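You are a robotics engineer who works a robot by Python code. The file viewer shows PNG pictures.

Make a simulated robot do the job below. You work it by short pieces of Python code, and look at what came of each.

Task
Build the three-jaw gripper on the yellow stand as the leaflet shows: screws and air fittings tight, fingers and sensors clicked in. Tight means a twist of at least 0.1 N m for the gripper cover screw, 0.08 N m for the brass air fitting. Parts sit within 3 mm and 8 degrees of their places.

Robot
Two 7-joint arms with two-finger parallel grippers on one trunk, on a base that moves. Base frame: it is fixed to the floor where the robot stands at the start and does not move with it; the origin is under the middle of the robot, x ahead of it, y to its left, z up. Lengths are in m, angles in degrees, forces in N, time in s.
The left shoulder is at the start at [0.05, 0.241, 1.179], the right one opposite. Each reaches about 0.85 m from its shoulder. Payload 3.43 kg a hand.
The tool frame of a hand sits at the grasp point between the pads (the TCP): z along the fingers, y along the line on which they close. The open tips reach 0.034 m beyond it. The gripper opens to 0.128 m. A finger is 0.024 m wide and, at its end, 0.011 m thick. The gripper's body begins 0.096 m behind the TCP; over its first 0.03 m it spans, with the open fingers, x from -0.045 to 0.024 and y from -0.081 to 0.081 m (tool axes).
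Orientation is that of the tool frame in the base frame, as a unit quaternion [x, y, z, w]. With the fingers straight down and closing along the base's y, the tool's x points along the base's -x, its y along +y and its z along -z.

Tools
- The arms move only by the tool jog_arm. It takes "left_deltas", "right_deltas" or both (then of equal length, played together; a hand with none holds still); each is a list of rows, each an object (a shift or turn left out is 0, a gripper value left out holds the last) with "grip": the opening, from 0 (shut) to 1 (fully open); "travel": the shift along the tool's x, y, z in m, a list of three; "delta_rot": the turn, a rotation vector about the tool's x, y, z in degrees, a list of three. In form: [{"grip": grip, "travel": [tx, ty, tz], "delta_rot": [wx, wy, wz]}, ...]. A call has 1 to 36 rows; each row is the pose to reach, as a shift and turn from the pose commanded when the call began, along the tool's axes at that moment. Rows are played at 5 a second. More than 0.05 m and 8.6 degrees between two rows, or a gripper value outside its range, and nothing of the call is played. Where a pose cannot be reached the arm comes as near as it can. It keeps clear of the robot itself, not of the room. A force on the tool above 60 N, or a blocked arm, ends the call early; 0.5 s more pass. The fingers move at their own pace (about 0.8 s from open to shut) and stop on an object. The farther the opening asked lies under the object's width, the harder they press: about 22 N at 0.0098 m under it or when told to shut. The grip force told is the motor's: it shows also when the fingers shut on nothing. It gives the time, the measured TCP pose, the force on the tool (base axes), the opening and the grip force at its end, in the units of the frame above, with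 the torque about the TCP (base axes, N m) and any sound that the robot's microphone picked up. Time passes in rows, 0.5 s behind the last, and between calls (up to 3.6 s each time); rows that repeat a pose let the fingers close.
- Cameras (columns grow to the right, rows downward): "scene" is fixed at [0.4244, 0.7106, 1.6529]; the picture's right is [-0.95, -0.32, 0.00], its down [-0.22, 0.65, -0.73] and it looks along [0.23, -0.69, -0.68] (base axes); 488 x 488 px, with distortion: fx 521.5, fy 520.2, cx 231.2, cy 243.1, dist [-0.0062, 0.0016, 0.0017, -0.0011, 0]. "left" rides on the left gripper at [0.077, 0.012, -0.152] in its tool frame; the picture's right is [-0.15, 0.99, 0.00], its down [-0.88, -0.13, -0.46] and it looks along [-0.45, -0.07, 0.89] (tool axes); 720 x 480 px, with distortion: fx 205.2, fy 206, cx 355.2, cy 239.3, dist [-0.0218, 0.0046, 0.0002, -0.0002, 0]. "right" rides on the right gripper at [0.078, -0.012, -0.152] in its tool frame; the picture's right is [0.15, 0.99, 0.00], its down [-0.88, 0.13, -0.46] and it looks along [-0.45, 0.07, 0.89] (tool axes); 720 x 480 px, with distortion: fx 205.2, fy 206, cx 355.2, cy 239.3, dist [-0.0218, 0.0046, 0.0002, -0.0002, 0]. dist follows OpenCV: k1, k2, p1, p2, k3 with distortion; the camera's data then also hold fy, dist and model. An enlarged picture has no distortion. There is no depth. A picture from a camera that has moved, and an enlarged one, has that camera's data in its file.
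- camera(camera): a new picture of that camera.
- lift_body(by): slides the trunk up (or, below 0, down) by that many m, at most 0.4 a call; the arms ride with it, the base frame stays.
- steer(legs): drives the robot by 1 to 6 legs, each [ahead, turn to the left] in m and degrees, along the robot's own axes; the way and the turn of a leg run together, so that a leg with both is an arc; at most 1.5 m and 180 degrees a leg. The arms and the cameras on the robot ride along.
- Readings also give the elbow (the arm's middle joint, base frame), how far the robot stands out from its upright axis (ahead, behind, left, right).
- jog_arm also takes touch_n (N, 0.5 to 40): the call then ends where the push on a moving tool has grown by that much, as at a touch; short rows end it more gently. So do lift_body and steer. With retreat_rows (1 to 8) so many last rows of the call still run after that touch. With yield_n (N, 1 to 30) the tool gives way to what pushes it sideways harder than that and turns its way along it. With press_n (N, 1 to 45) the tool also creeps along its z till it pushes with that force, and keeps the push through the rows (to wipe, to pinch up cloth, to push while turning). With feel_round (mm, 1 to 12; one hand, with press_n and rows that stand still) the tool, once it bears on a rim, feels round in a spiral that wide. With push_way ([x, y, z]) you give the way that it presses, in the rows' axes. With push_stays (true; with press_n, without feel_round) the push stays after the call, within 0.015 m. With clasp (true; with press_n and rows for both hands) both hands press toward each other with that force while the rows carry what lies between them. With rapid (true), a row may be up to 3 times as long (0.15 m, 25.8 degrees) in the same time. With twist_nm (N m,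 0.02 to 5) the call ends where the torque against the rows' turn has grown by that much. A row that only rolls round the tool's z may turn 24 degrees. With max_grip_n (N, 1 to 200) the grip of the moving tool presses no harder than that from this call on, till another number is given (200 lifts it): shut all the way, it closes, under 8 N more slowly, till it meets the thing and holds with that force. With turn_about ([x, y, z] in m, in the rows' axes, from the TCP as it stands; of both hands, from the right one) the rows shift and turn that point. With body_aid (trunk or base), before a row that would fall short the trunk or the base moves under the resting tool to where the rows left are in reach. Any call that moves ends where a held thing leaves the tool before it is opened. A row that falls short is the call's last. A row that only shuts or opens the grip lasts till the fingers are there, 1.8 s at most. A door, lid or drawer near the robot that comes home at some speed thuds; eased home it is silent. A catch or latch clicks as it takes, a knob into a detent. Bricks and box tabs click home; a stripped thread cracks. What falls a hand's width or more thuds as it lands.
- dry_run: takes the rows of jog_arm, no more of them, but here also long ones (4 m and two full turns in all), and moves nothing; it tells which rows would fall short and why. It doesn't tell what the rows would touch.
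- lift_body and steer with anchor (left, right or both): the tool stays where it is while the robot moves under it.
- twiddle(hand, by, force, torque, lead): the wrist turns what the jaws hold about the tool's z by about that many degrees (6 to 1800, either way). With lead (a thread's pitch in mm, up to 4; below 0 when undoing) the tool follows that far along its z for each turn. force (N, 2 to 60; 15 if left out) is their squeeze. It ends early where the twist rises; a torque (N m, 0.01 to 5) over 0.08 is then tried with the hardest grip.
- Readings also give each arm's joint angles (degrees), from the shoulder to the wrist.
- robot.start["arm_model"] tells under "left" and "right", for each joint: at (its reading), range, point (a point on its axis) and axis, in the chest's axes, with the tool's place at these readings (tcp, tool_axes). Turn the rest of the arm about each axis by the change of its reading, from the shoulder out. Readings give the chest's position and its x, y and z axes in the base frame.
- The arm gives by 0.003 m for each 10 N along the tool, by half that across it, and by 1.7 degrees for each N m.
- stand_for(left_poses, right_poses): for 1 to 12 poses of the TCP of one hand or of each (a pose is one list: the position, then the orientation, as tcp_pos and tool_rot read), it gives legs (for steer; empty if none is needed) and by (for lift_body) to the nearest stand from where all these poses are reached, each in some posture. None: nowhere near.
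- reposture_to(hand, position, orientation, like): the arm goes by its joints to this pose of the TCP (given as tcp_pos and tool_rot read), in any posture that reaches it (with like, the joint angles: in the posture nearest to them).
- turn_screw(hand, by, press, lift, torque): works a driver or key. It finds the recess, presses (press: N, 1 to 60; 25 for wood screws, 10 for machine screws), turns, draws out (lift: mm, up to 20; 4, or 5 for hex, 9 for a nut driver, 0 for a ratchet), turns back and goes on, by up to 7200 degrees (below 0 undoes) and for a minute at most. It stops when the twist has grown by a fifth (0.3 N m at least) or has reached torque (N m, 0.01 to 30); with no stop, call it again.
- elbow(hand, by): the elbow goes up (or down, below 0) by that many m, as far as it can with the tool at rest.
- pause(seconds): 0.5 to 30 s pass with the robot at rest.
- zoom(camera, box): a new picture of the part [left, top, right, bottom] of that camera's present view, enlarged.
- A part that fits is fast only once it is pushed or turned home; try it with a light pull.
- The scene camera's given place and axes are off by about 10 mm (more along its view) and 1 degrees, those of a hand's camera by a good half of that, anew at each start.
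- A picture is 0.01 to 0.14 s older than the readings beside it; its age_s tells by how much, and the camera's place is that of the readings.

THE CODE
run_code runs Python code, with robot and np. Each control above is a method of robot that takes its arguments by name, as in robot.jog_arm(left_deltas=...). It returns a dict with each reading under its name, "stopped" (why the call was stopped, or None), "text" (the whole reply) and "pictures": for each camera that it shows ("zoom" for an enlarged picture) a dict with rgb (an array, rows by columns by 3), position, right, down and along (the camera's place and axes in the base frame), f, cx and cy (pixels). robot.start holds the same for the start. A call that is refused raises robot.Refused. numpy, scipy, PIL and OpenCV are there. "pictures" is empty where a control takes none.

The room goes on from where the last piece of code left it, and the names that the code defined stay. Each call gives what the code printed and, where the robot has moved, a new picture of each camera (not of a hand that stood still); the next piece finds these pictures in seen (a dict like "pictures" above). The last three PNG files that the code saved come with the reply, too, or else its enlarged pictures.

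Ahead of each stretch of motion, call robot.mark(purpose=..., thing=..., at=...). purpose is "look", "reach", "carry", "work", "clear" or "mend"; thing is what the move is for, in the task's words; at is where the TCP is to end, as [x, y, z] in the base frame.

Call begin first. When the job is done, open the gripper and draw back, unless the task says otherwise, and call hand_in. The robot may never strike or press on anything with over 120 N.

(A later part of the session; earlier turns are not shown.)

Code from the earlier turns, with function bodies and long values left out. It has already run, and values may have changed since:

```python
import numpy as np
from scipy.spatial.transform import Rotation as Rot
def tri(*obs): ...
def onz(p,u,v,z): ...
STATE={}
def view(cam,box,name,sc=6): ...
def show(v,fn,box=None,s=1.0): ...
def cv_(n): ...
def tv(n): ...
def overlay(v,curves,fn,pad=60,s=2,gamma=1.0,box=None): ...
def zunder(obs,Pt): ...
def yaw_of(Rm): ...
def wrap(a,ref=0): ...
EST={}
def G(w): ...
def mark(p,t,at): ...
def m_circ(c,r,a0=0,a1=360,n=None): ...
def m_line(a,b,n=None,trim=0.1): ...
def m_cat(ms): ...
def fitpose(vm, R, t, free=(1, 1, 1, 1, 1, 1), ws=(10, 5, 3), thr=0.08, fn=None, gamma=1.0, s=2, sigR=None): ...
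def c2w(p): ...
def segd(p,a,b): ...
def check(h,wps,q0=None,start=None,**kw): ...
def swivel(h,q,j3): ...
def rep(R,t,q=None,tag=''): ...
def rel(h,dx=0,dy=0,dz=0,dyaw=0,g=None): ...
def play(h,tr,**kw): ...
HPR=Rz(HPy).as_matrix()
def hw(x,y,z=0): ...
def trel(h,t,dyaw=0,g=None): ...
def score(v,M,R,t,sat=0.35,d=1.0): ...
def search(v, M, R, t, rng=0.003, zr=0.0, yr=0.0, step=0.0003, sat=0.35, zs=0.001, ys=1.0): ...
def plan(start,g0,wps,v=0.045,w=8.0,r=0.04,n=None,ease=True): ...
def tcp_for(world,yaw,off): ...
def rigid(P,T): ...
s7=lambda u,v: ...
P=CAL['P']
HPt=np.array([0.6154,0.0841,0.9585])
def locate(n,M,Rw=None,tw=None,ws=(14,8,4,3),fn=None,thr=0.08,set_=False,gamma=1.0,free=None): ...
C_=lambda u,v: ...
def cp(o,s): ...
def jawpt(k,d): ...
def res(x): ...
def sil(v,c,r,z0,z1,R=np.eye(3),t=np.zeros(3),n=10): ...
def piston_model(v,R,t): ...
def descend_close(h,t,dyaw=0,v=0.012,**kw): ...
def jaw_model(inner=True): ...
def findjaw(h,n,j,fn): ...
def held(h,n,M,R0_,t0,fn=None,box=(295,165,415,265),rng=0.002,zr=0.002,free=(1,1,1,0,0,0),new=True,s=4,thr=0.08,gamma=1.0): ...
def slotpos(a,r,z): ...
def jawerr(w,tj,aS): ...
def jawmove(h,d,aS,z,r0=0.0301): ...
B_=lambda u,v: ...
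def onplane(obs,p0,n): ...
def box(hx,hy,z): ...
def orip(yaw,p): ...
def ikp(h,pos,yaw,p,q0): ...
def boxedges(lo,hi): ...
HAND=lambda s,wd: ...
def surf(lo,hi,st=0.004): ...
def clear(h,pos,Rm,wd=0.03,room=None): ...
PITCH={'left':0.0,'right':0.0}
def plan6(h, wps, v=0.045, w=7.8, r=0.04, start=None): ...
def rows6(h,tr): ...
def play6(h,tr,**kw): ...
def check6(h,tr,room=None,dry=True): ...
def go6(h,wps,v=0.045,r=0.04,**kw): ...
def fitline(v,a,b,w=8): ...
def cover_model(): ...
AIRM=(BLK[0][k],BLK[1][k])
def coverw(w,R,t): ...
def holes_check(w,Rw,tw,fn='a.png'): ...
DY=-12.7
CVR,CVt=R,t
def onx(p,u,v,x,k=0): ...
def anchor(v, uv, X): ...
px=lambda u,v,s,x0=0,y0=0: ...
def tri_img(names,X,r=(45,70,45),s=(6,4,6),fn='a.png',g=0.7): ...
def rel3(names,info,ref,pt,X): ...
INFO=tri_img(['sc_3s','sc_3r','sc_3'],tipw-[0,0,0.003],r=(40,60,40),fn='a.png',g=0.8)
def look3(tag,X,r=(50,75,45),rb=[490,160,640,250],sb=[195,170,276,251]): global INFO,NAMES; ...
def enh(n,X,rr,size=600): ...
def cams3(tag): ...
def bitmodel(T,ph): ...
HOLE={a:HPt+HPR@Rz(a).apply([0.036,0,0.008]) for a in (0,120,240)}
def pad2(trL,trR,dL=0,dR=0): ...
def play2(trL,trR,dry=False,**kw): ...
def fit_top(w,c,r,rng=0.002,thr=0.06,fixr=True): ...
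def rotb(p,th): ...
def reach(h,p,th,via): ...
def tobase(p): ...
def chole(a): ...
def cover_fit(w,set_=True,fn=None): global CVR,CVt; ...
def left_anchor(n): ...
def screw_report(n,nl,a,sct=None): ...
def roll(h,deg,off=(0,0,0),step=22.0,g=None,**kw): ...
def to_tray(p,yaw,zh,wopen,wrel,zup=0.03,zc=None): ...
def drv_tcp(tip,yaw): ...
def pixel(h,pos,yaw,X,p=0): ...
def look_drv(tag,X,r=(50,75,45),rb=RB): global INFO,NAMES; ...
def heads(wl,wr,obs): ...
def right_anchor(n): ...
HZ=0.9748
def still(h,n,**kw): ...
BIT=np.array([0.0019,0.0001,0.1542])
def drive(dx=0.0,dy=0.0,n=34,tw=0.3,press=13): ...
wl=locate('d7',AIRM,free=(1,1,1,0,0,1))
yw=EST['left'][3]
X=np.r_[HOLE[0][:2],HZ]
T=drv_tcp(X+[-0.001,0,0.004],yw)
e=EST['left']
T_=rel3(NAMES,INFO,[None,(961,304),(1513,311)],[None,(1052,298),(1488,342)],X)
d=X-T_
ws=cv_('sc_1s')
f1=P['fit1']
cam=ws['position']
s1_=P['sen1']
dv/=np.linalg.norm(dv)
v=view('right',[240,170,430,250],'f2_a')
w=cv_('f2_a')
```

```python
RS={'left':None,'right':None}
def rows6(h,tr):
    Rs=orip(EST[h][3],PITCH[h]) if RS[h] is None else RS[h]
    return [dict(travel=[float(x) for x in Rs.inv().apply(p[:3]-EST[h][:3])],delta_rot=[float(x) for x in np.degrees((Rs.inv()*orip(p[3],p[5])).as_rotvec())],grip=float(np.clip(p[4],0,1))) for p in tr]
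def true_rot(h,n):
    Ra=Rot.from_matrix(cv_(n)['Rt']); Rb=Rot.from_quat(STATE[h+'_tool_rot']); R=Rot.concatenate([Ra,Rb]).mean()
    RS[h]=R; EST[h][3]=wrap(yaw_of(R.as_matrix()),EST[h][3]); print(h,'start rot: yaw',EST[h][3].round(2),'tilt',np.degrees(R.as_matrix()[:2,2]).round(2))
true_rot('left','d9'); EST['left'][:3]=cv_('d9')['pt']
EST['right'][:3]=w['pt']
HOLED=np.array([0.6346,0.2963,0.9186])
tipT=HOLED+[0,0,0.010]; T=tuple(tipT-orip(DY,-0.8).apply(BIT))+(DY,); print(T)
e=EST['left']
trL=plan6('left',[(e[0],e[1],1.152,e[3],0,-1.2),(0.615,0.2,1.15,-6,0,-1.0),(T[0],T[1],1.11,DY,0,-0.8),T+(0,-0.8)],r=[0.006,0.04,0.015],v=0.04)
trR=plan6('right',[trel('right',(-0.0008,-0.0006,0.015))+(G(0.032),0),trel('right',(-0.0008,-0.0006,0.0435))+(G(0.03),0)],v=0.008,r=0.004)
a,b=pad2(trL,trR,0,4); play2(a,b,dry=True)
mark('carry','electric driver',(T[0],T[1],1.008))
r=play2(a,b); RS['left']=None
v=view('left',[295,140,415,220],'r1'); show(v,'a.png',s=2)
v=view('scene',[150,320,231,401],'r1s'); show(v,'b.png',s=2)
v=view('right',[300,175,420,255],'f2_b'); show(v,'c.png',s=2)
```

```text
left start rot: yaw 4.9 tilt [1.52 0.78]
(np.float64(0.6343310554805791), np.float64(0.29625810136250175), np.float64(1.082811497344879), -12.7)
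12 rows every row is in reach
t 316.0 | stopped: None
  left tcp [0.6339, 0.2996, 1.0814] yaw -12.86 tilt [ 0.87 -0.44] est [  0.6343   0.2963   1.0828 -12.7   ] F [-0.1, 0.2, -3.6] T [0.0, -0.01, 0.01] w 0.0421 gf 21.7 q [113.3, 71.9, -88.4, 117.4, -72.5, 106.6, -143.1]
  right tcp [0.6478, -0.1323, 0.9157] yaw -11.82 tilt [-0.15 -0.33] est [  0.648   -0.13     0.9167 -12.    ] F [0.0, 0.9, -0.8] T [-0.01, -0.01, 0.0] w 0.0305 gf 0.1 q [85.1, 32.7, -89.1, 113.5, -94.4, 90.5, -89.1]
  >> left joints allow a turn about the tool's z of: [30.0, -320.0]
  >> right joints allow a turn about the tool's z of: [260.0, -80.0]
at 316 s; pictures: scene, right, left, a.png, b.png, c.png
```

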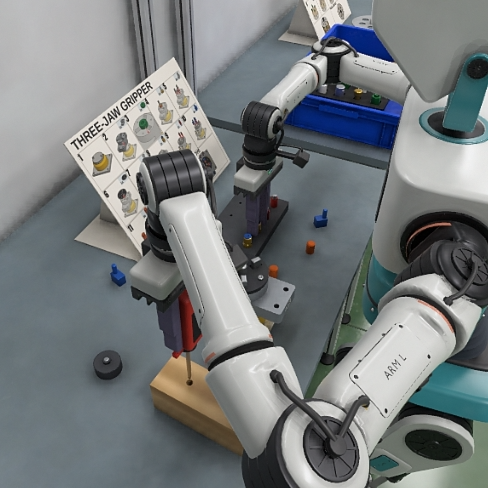

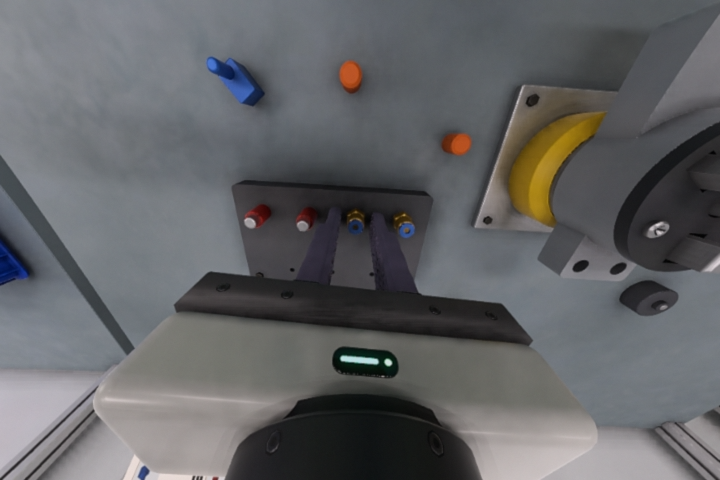

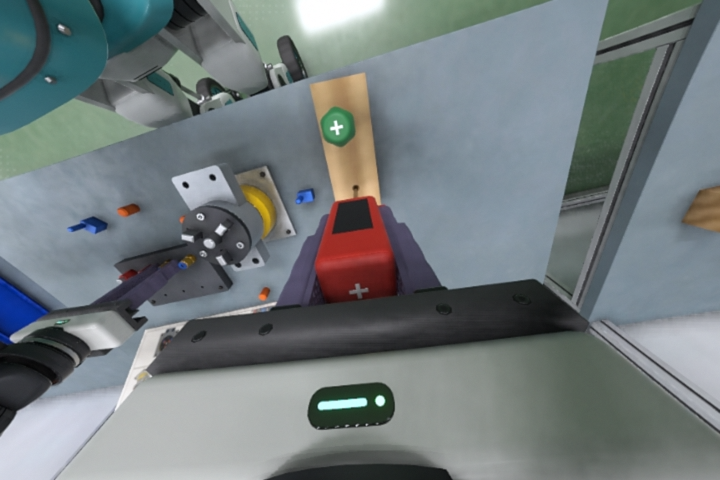

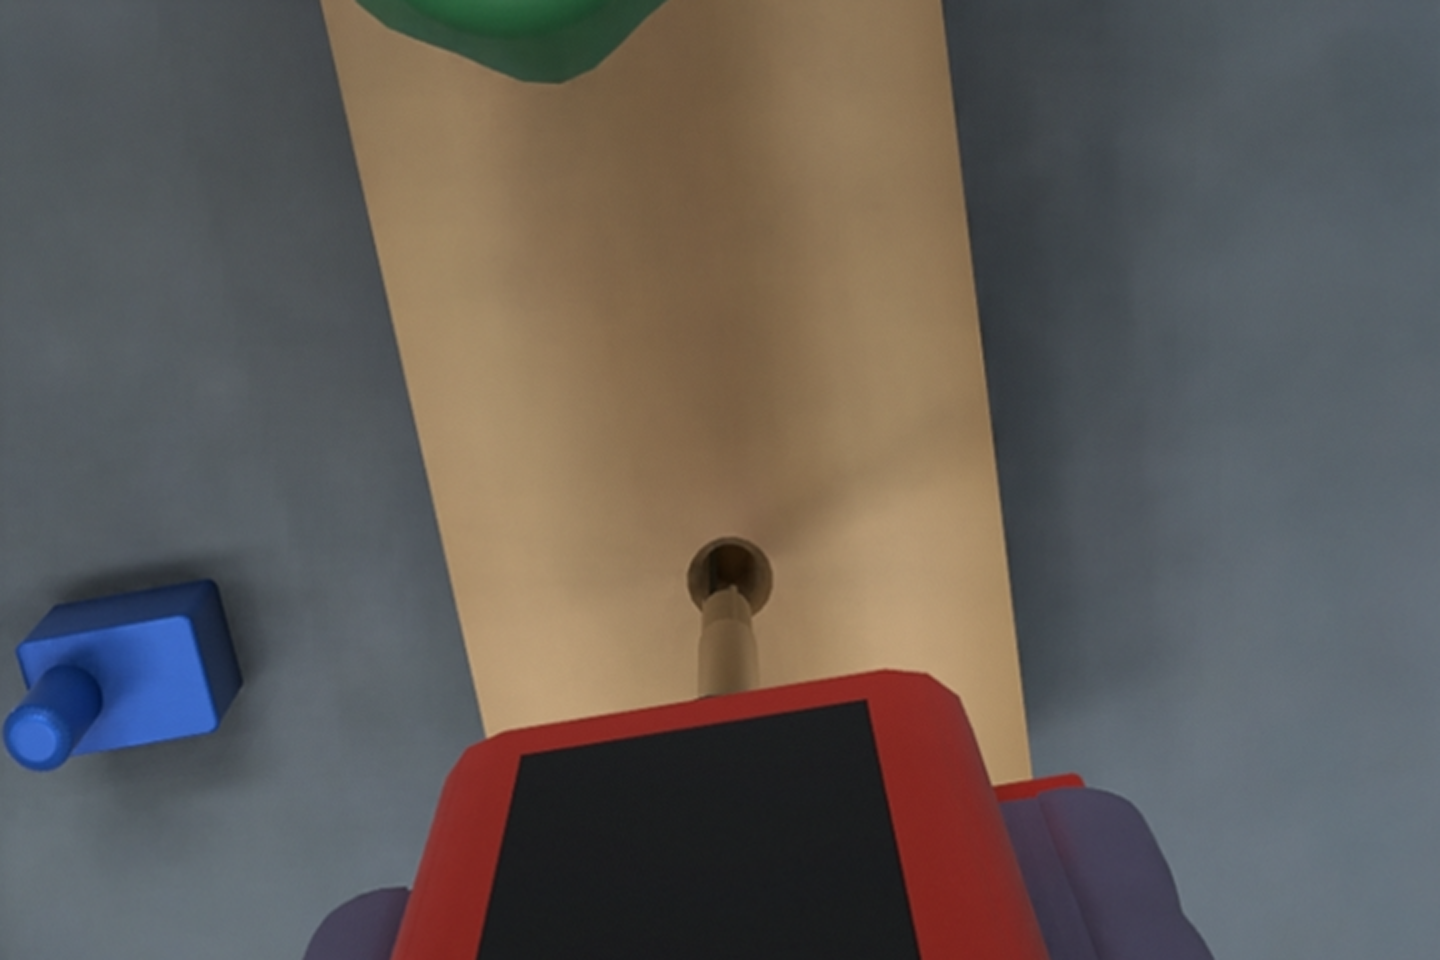

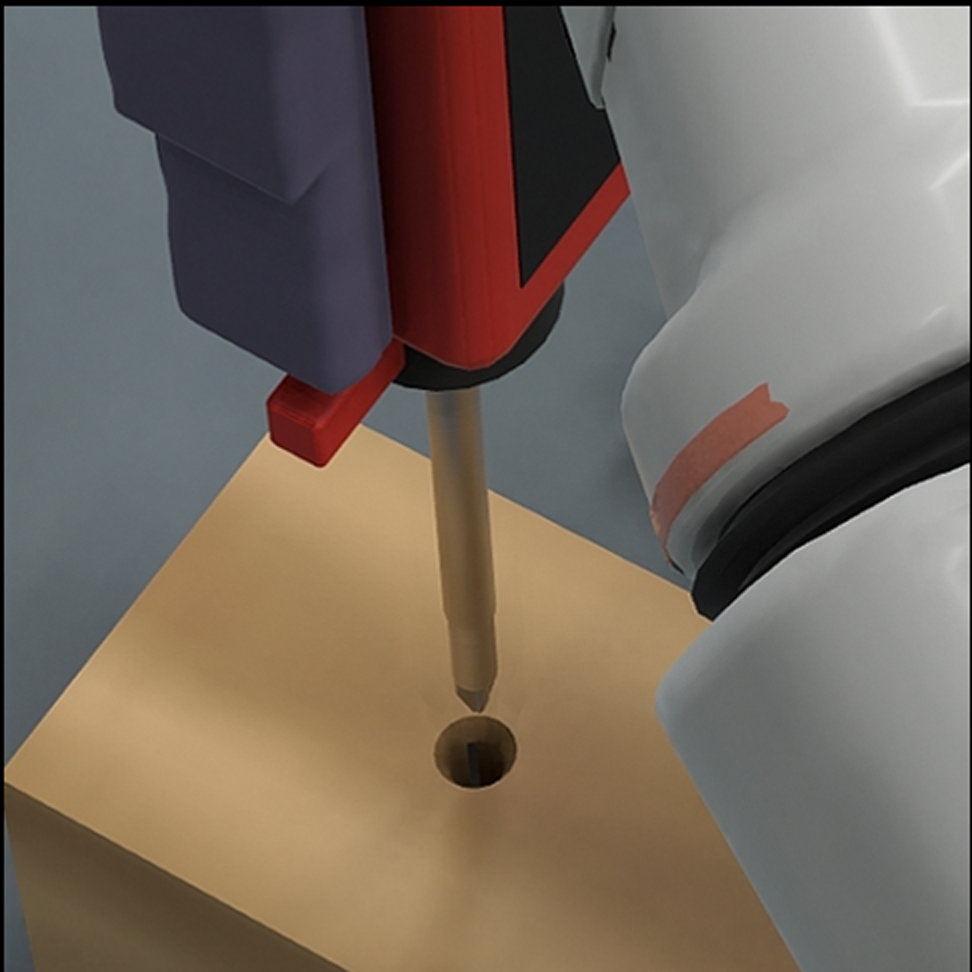

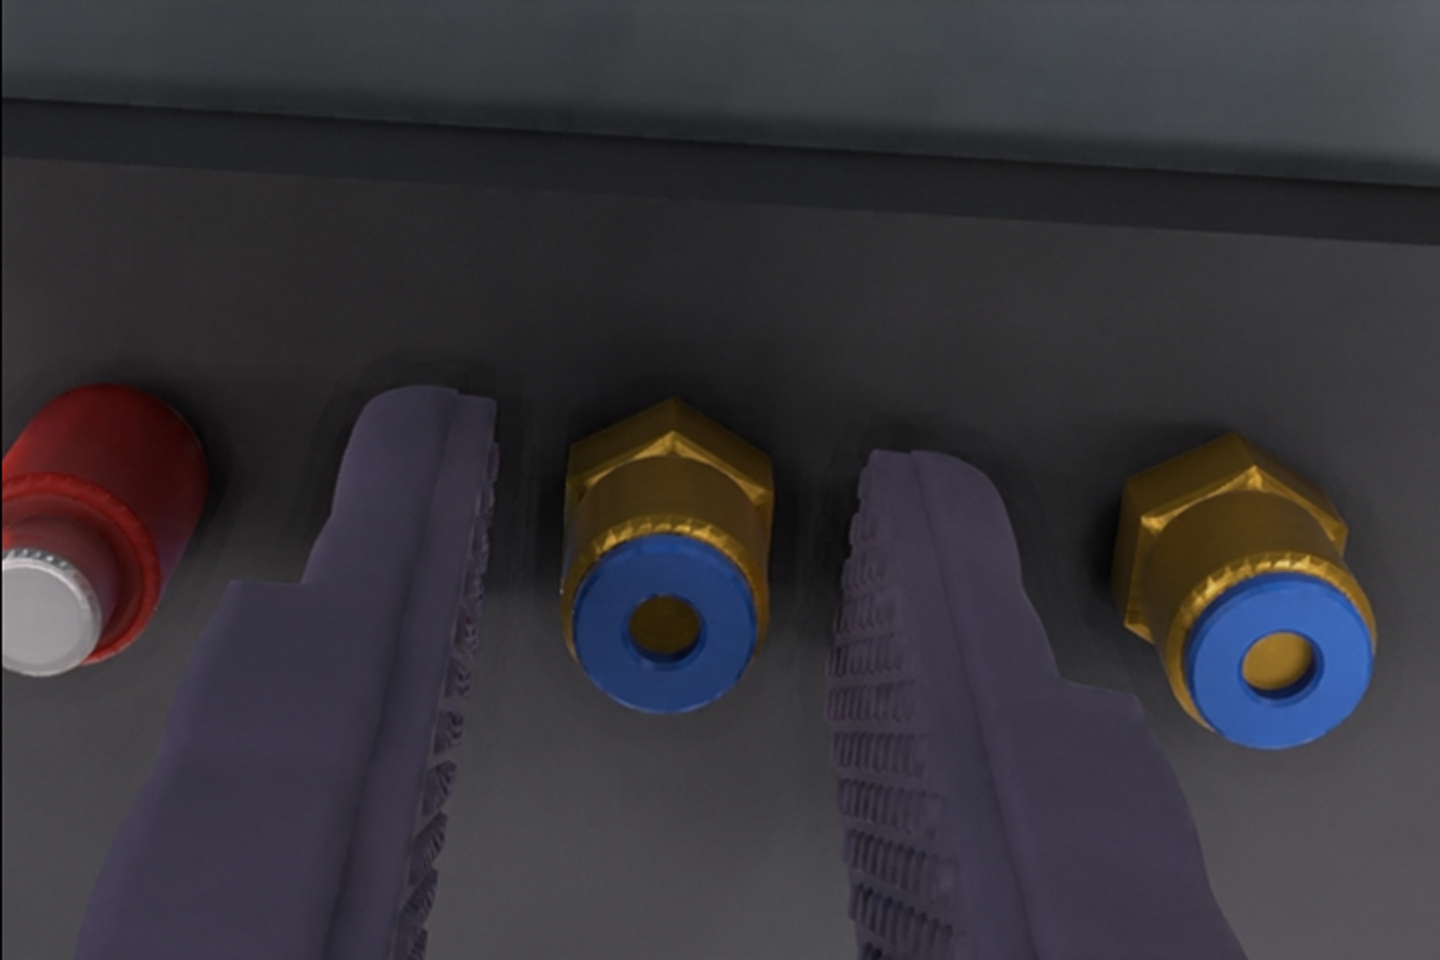

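```python
ws=cv_('r1s'); wl=cv_('r1')
Hh=tri((ws,)+px(475,752,2),(wl,)+px(730,579,2)); Tt=tri((ws,)+px(476,711,2),(wl,)+px(726,600,2)); print(Hh,Tt,(Tt[0]-Hh[0])*1000)
w=cv_('f2_b'); x,q,n=fit_top(w,P['fit2'],0.0076); cF=w['Rt'].T@(x[:3]-w['pt']); print(w['pt'],cF,q)
d=Hh[0]-Tt[0]
EST['left'][:3]=wl['pt']
dz=-(0.0646-d[2])+0.001; print(dz)
r=go6('left',[rel('left',d[0],d[1],-0.006),rel('left',d[0]-0.0001,d[1]+0.0003,dz)],v=0.005,r=0.002,touch_n=6)
v=view('scene',[150,320,231,401],'r2s'); show(v,'b.png',s=2)
```

```text
(array([0.6353, 0.2982, 0.9185]), [0.0, 0.0]) (array([0.6351, 0.2975, 0.9277]), [0.23, 0.23]) [-0.1802 -0.6564  9.1665]
[ 0.6477 -0.1309  0.9153] [ 0.0001 -0.0003  0.0168] 0.36
-0.07276654336372936
t 319.5 | stopped: None
  left tcp [0.6352, 0.2981, 1.0093] yaw -12.85 tilt [ 1.07 -0.7 ] est [  0.6344   0.2993   1.0088 -12.7   ] F [2.9, -0.2, -3.0] T [-0.03, -0.28, 0.01] w 0.0421 gf 22.1 q [106.2, 75.6, -94.2, 122.6, -80.8, 96.3, -143.8]
  >> left joints allow a turn about the tool's z of: [20.0, -310.0]
at 320 s; pictures: scene, left, b.png
```

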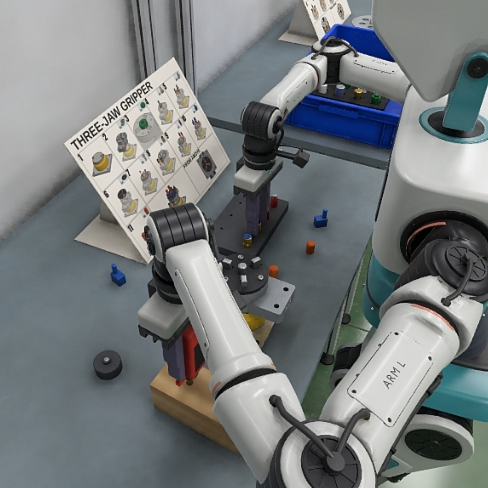

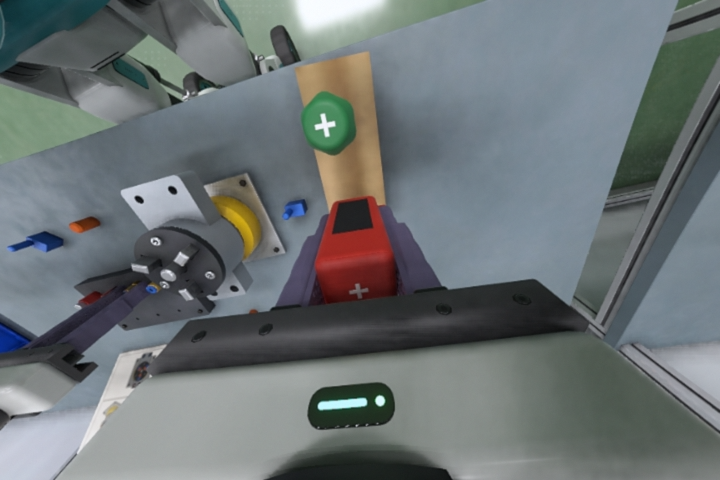

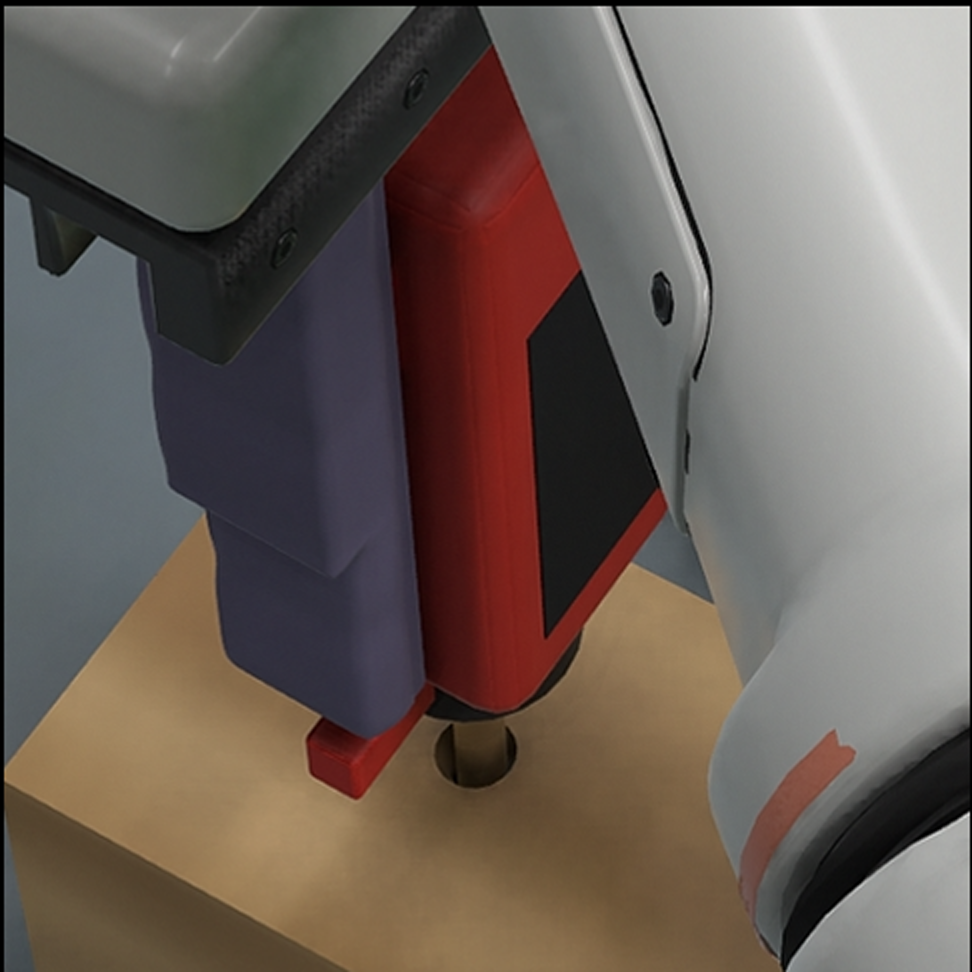

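```python
mark('clear','electric driver',(0.635,0.298,1.125))
e=EST['left']
trL=np.vstack([[np.r_[e,G(0.052),-0.8],np.r_[e,G(0.064),-0.8],np.r_[e,G(0.07),-0.8]],plan6('left',[(e[0],e[1],1.122,DY,G(0.07),0.0)],v=0.035,start=np.r_[e,G(0.07),-0.8])])
er=EST['right']; trR=np.array([np.r_[er[:2],er[2]+0.0008,er[3],G(0.02),0],np.r_[er[:2],er[2]+0.0008,er[3],0.0,0]])
a,b=pad2(trL,trR); r=play2(a,b)
v=view('left',[270,130,420,300],'r3'); show(v,'a.png',s=1.3)
v=view('right',[300,175,420,255],'f2_c'); show(v,'c.png',s=2)
```

```text
t 323.0 | stopped: None
  left tcp [0.6351, 0.2987, 1.1205] yaw -12.74 tilt [-0.05 -0.46] est [  0.6344   0.2993   1.122  -12.7   ] F [-0.1, 0.0, -0.5] T [0.0, -0.01, -0.01] w 0.07 gf 0.0 q [118.2, 68.8, -87.7, 112.2, -68.3, 111.7, -143.3]
  right tcp [0.6478, -0.1325, 0.9167] yaw -11.82 tilt [-0.15 -0.33] est [  0.648   -0.13     0.9175 -12.    ] F [-0.1, -0.2, -0.2] T [0.02, 0.02, -0.01] w 0.0159 gf 21.8 q [85.2, 32.8, -89.0, 113.6, -94.4, 90.5, -89.1]
  >> left joints allow a turn about the tool's z of: [30.0, -320.0]
  >> right joints allow a turn about the tool's z of: [260.0, -80.0]
at 323 s; pictures: scene, right, left, a.png, c.png
```

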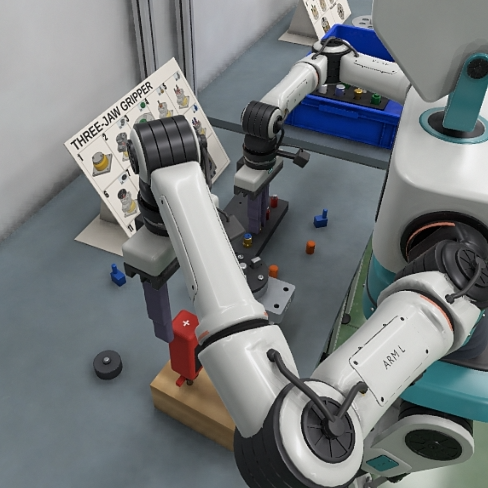

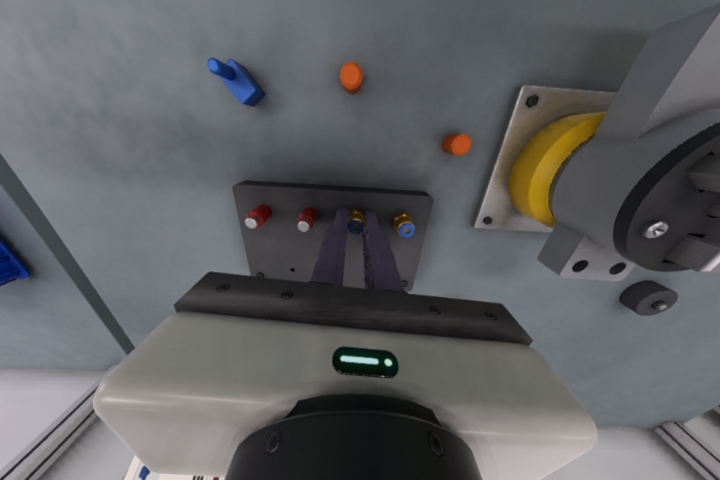

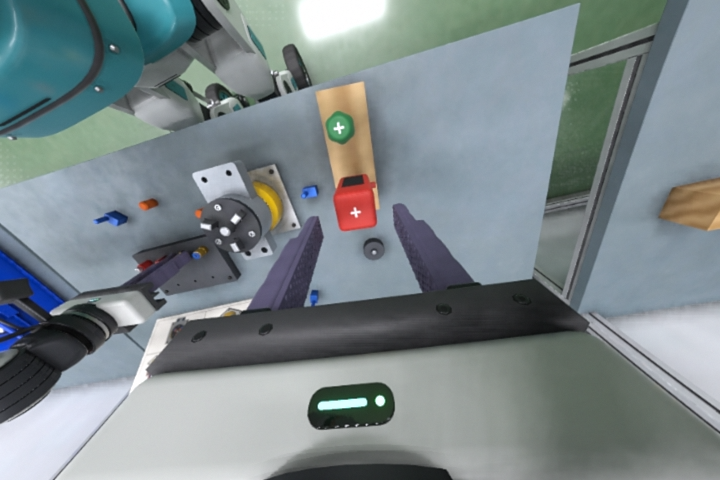

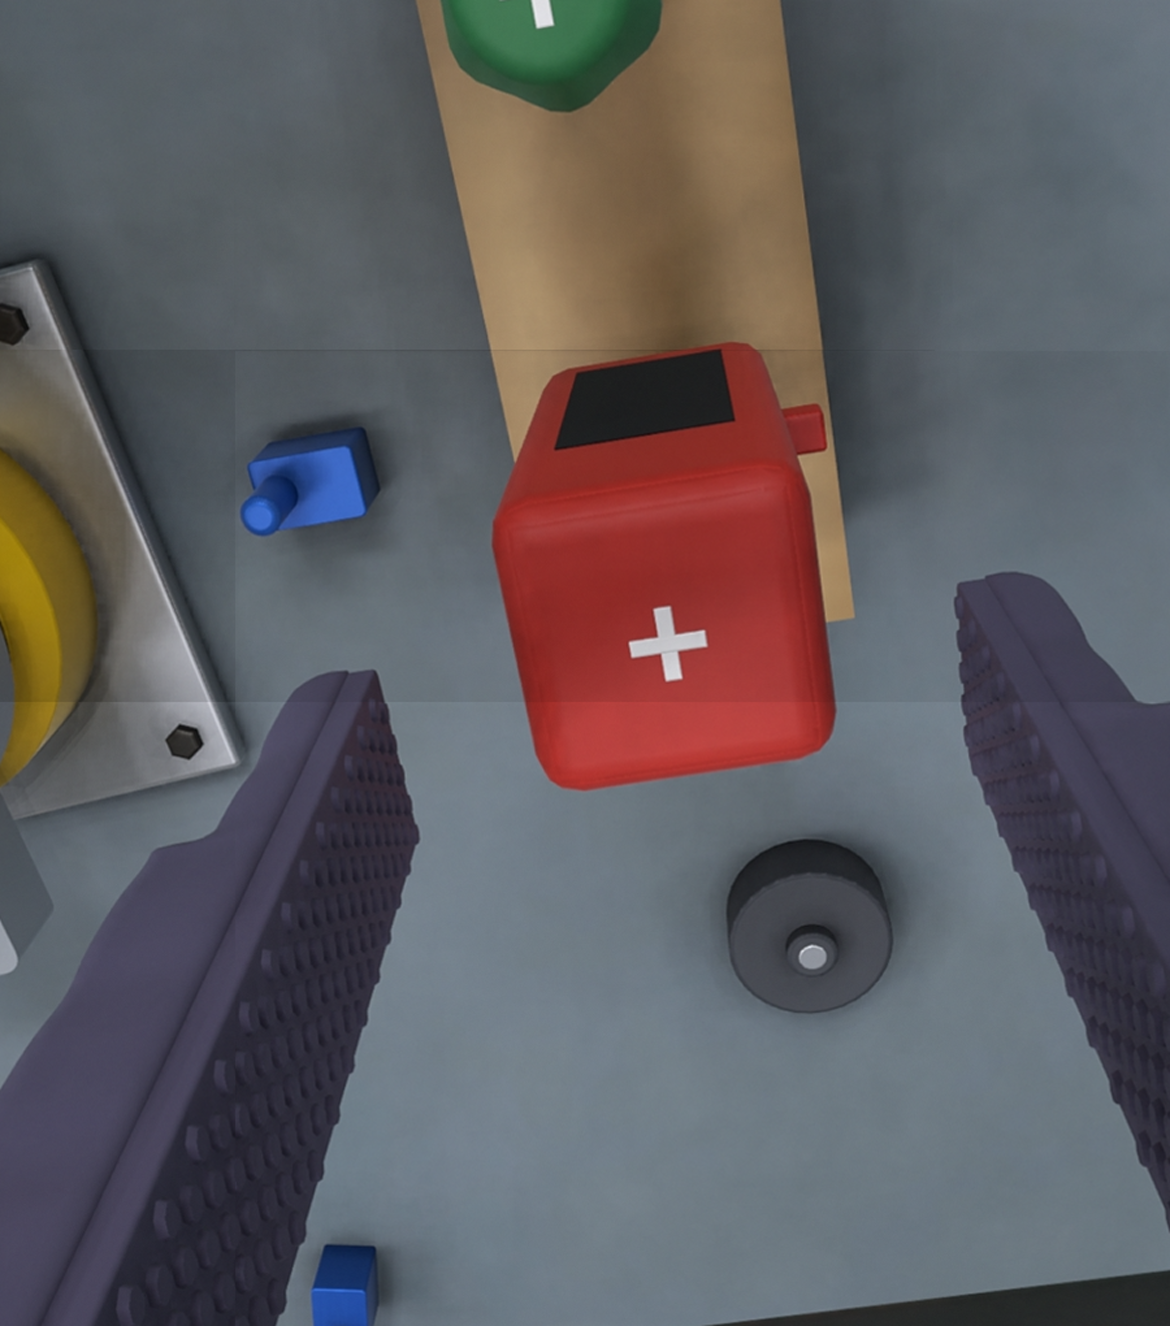

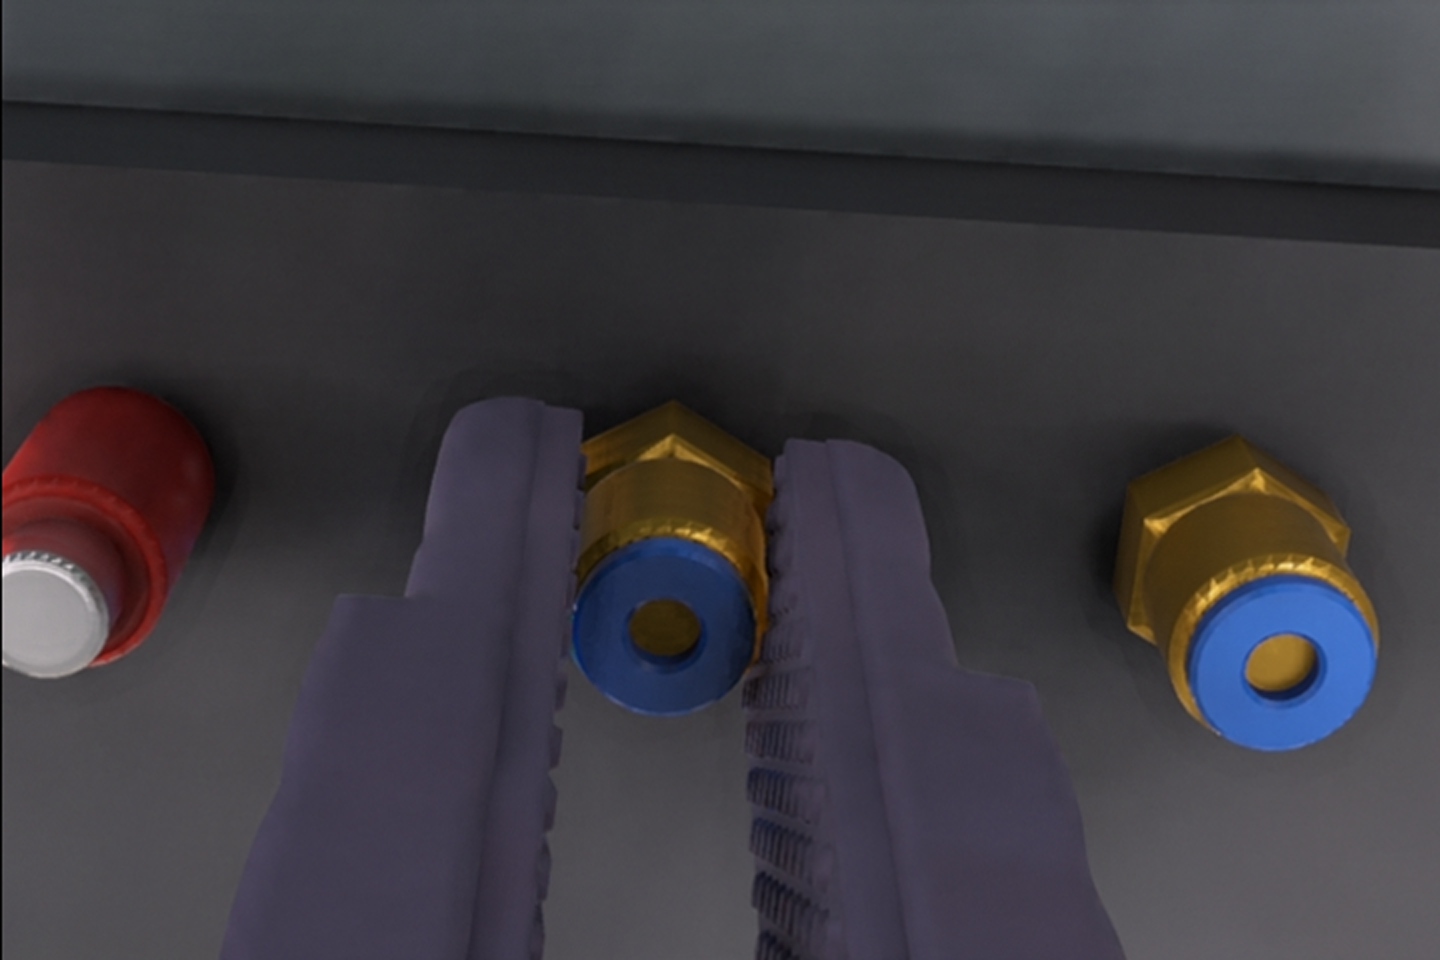

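```python
p=cv_('f2_c')['pt']; EST['right'][:3]=p; print(p)
FT=np.array([0.0001,0.0,p[2]-0.8986])   # top centre in the tool
AIRH={1:hw(0.078,-0.022,-0.022),2:hw(0.078,0.022,-0.022)}; print(AIRH)
yw=-5.0; T=tcp_for(AIRH[1]+[0,0,0.017],yw,FT+[0,0,0.0277])
mark('carry','brass air fitting',(T[0],T[1],0.985))
e=EST['right']
up=np.array([[e[0],e[1],e[2]+d,e[3],0.0] for d in (0.004,0.012,0.024)])
rest=plan(up[-1][:4],0.0,[(e[0],e[1],0.98,e[3]),(0.545,0.0,1.025,yw),(T[0],T[1],1.025,yw),T],v=0.04,r=[0.03,0.05,0.012])
tr=np.vstack([up,rest]); check6('right',tr)
r=play('right',tr)
v=view('right',[290,140,420,290],'f2_d'); show(v,'a.png',s=1.5)
v=view('left',[170,140,290,220],'f2_dl'); show(v,'b.png',s=2)
v=view('scene',[240,255,321,336],'f2_ds'); show(v,'c.png',s=2)
```

```text
[ 0.6475 -0.1314  0.9165]
{1: array([0.5408, 0.1158, 0.9365]), 2: array([0.5352, 0.0722, 0.9365])}
16 rows, clearance {'red': 111, 'bar': 159, 'green': 122, 'block': 150}
every row is in reach
t 326.5 | stopped: None
  right tcp [0.5393, 0.1151, 0.9982] yaw -4.59 tilt [-0.13 -0.34] est [ 0.5409  0.1158  0.9991 -5.    ] F [0.8, -0.1, 0.0] T [-0.02, -0.01, -0.03] w 0.0159 gf 21.8 q [96.4, -14.1, -84.9, 92.8, -83.4, 93.6, -69.6]
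  >> right joints allow a turn about the tool's z of: [240.0, -100.0]
at 327 s; pictures: scene, right, a.png, b.png, c.png
```

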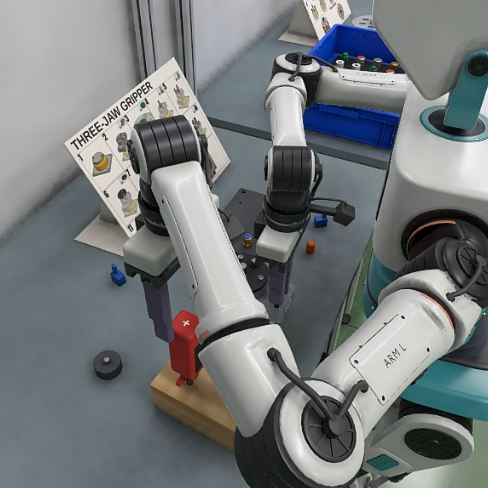

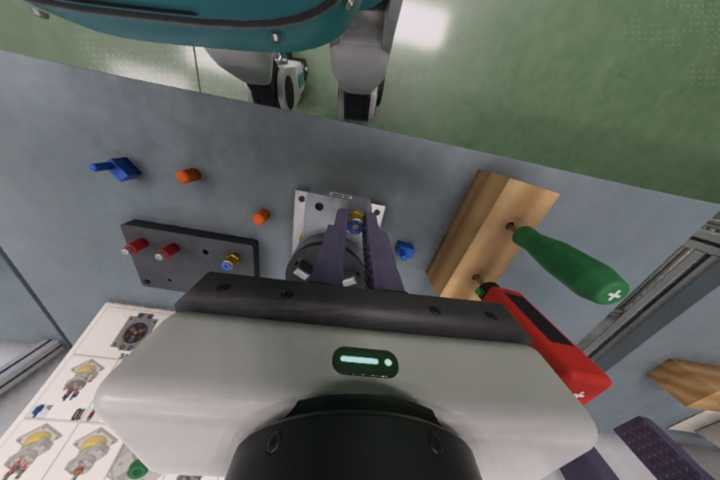

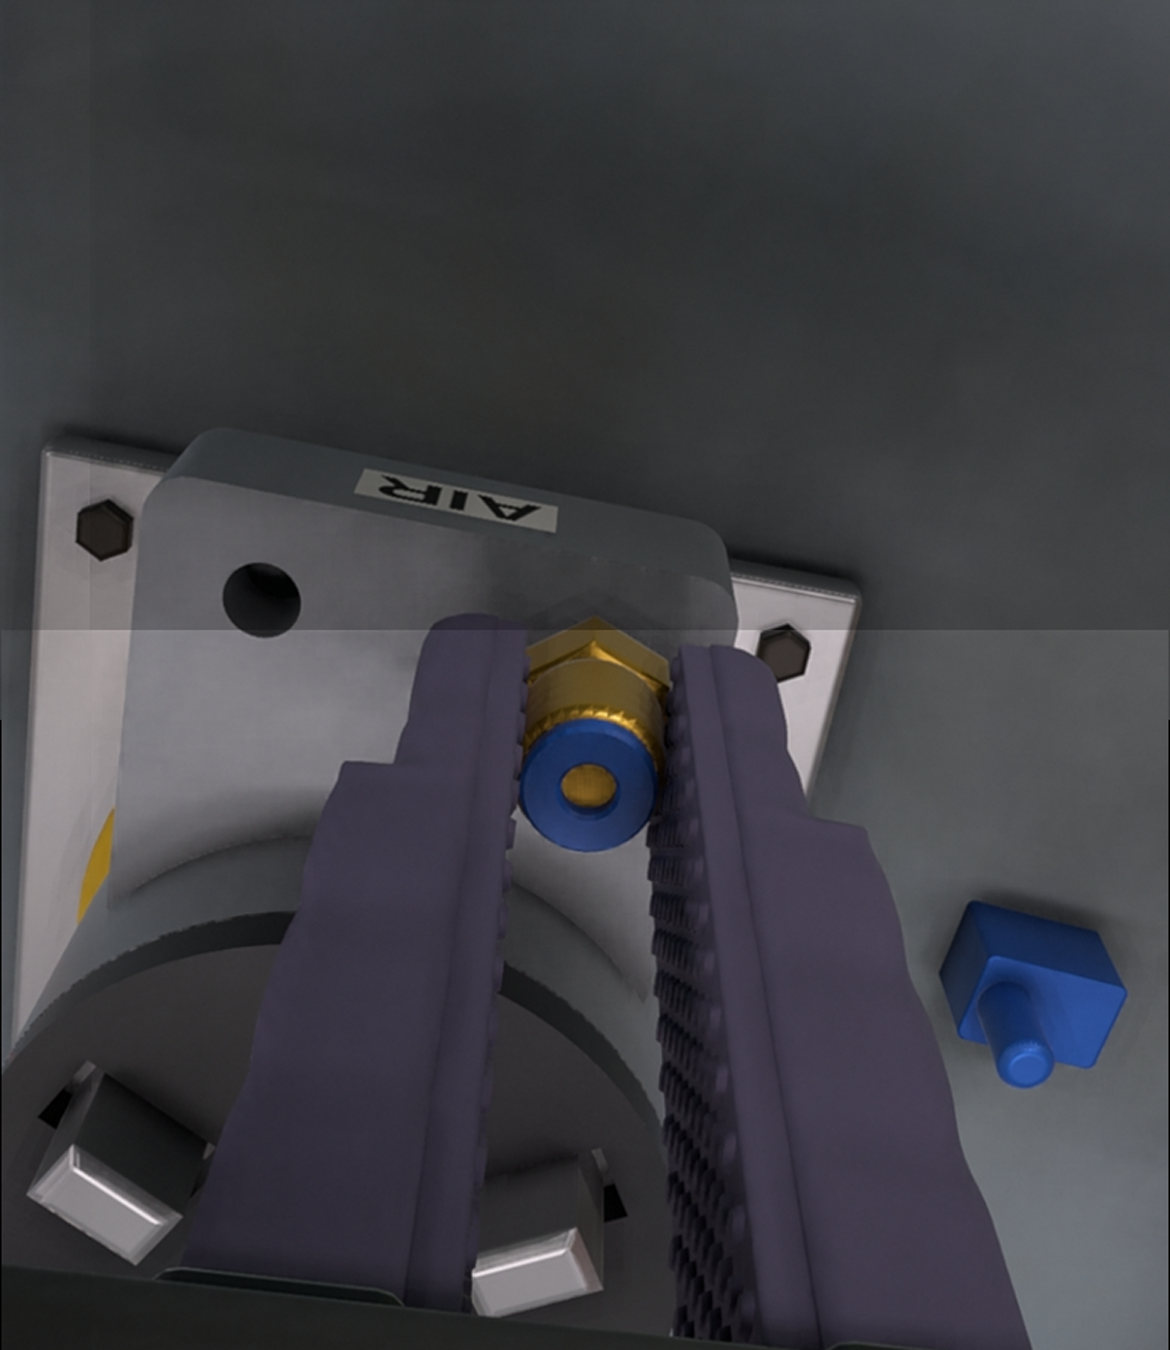

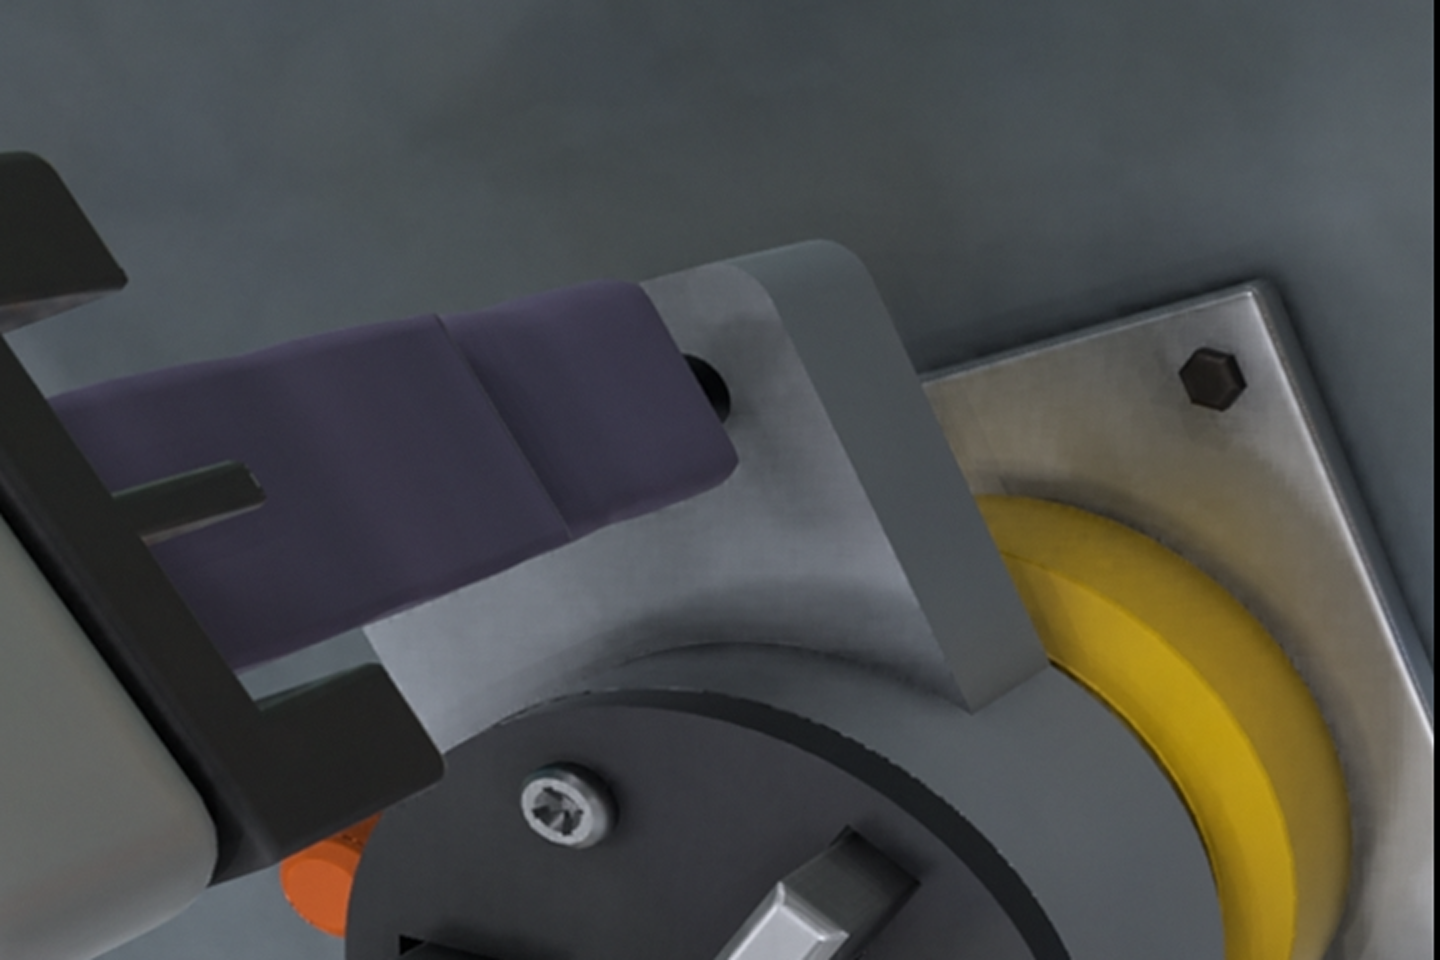

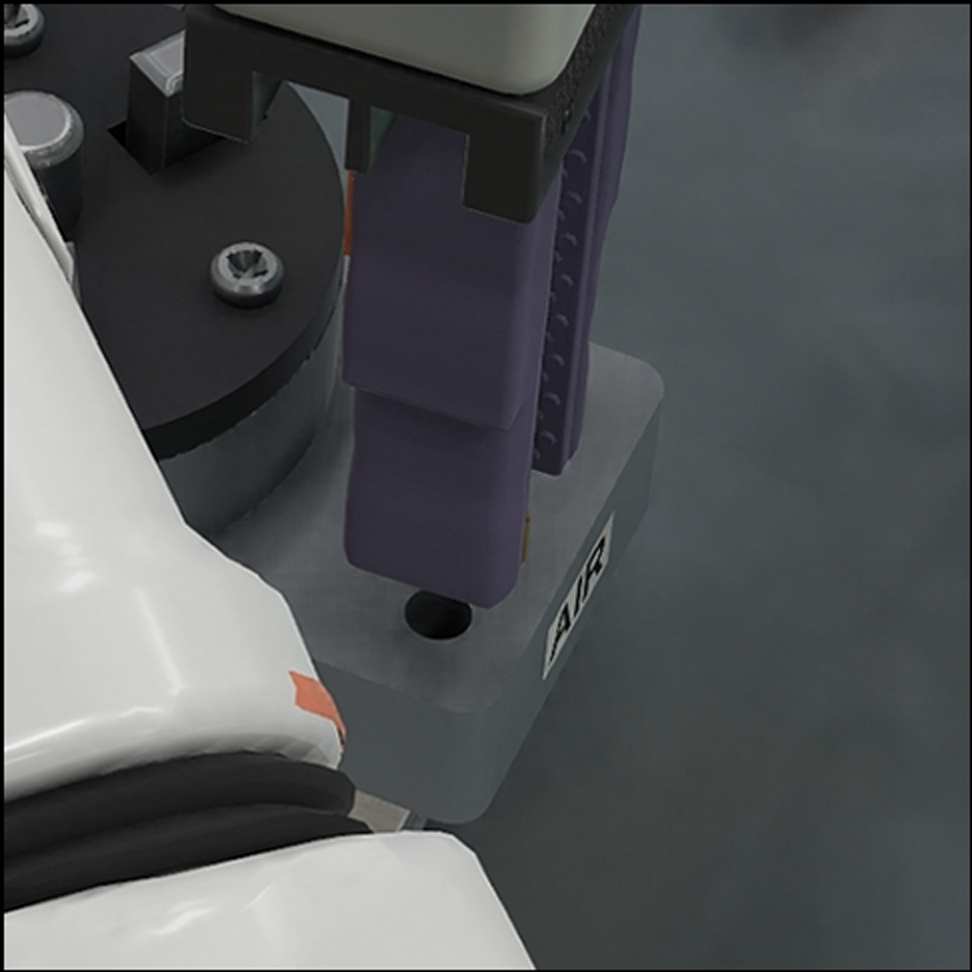

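```python
def hexm(ph,z,R=0.0104,ks=range(6)):
    V=[np.array([R*np.cos(np.radians(ph+60*k)),R*np.sin(np.radians(ph+60*k)),z]) for k in range(7)]
    return m_cat([m_line(V[k],V[k+1],n=9,trim=0.15) for k in ks])
def fit_held_fitting(n,FT0,ph=4.4):
    wt=tv(n)
    M=m_cat([m_circ((0,0,0),0.0076,n=50),m_circ((0,0,0),0.003,n=20),hexm(ph,0.0277,ks=(0,5))])
    R,t,s=search(wt,M,np.eye(3),FT0,rng=0.0015,step=0.0002)
    R,t,q=fitpose([(wt,M)],R,t,free=(1,1,0,1,1,1),ws=(4,3),thr=0.06)
    tip=t+R@[0,0,0.0355]; print('fitting top',t.round(5),'lean',np.degrees(R[:2,2]).round(2),'tip',tip.round(5),q)
    return R,t,M
Rf,tf_,Mf=fit_held_fitting('f2_d',FT)
CIN=(HPR.T@(CVt-HPt))
HM3=m_cat([AIRM,m_circ((CIN[0],CIN[1],0.008),0.048,n=120)])
w=locate('f2_d',HM3,free=(1,1,1,0,0,1),thr=0.04)
w=locate('f2_d',AIRM,free=(1,1,1,0,0,1),thr=0.03,set_=True)
def fitting_report(w,k,Rf,tf_):
    tip=w['pt']+w['Rt']@(tf_+Rf@[0,0,0.0355]); top=w['pt']+w['Rt']@tf_
    print('tip - hole',((tip-AIRH[k])*1000).round(2),'top - hole',((top-AIRH[k])*1000).round(2))
    overlay(w,[AIRM[0]@HPR.T+HPt,(Mf[0]@Rf.T+tf_)@w['Rt'].T+w['pt']],'a.png',s=3,gamma=0.7,pad=20); return tip
tip=fitting_report(w,1,Rf,tf_)
```

```text
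fitting top [-0.0006 -0.0001  0.0179] lean [-0.15  0.4 ] tip [-0.0007  0.0002  0.0534] (0.34, 60, 88)
located right [ 0.5387  0.1148  0.9971 -3.9499] tilt [-0.1 -0.4] vs est [-2.2  -1.   -2.05  1.05] vs reading [-1.33 -1.38 -0.58] (0.25, 107, 228)
located right [ 0.539   0.1146  0.996  -3.9209] tilt [-0.1 -0.4] vs est [-1.91 -1.23 -3.14  1.08] vs reading [-1.04 -1.61 -1.68] (0.17, 81, 108)
tip - hole [-1.16 -1.49  6.06] top - hole [-1.2  -1.49 41.56]
at 327 s; pictures: a.png
```

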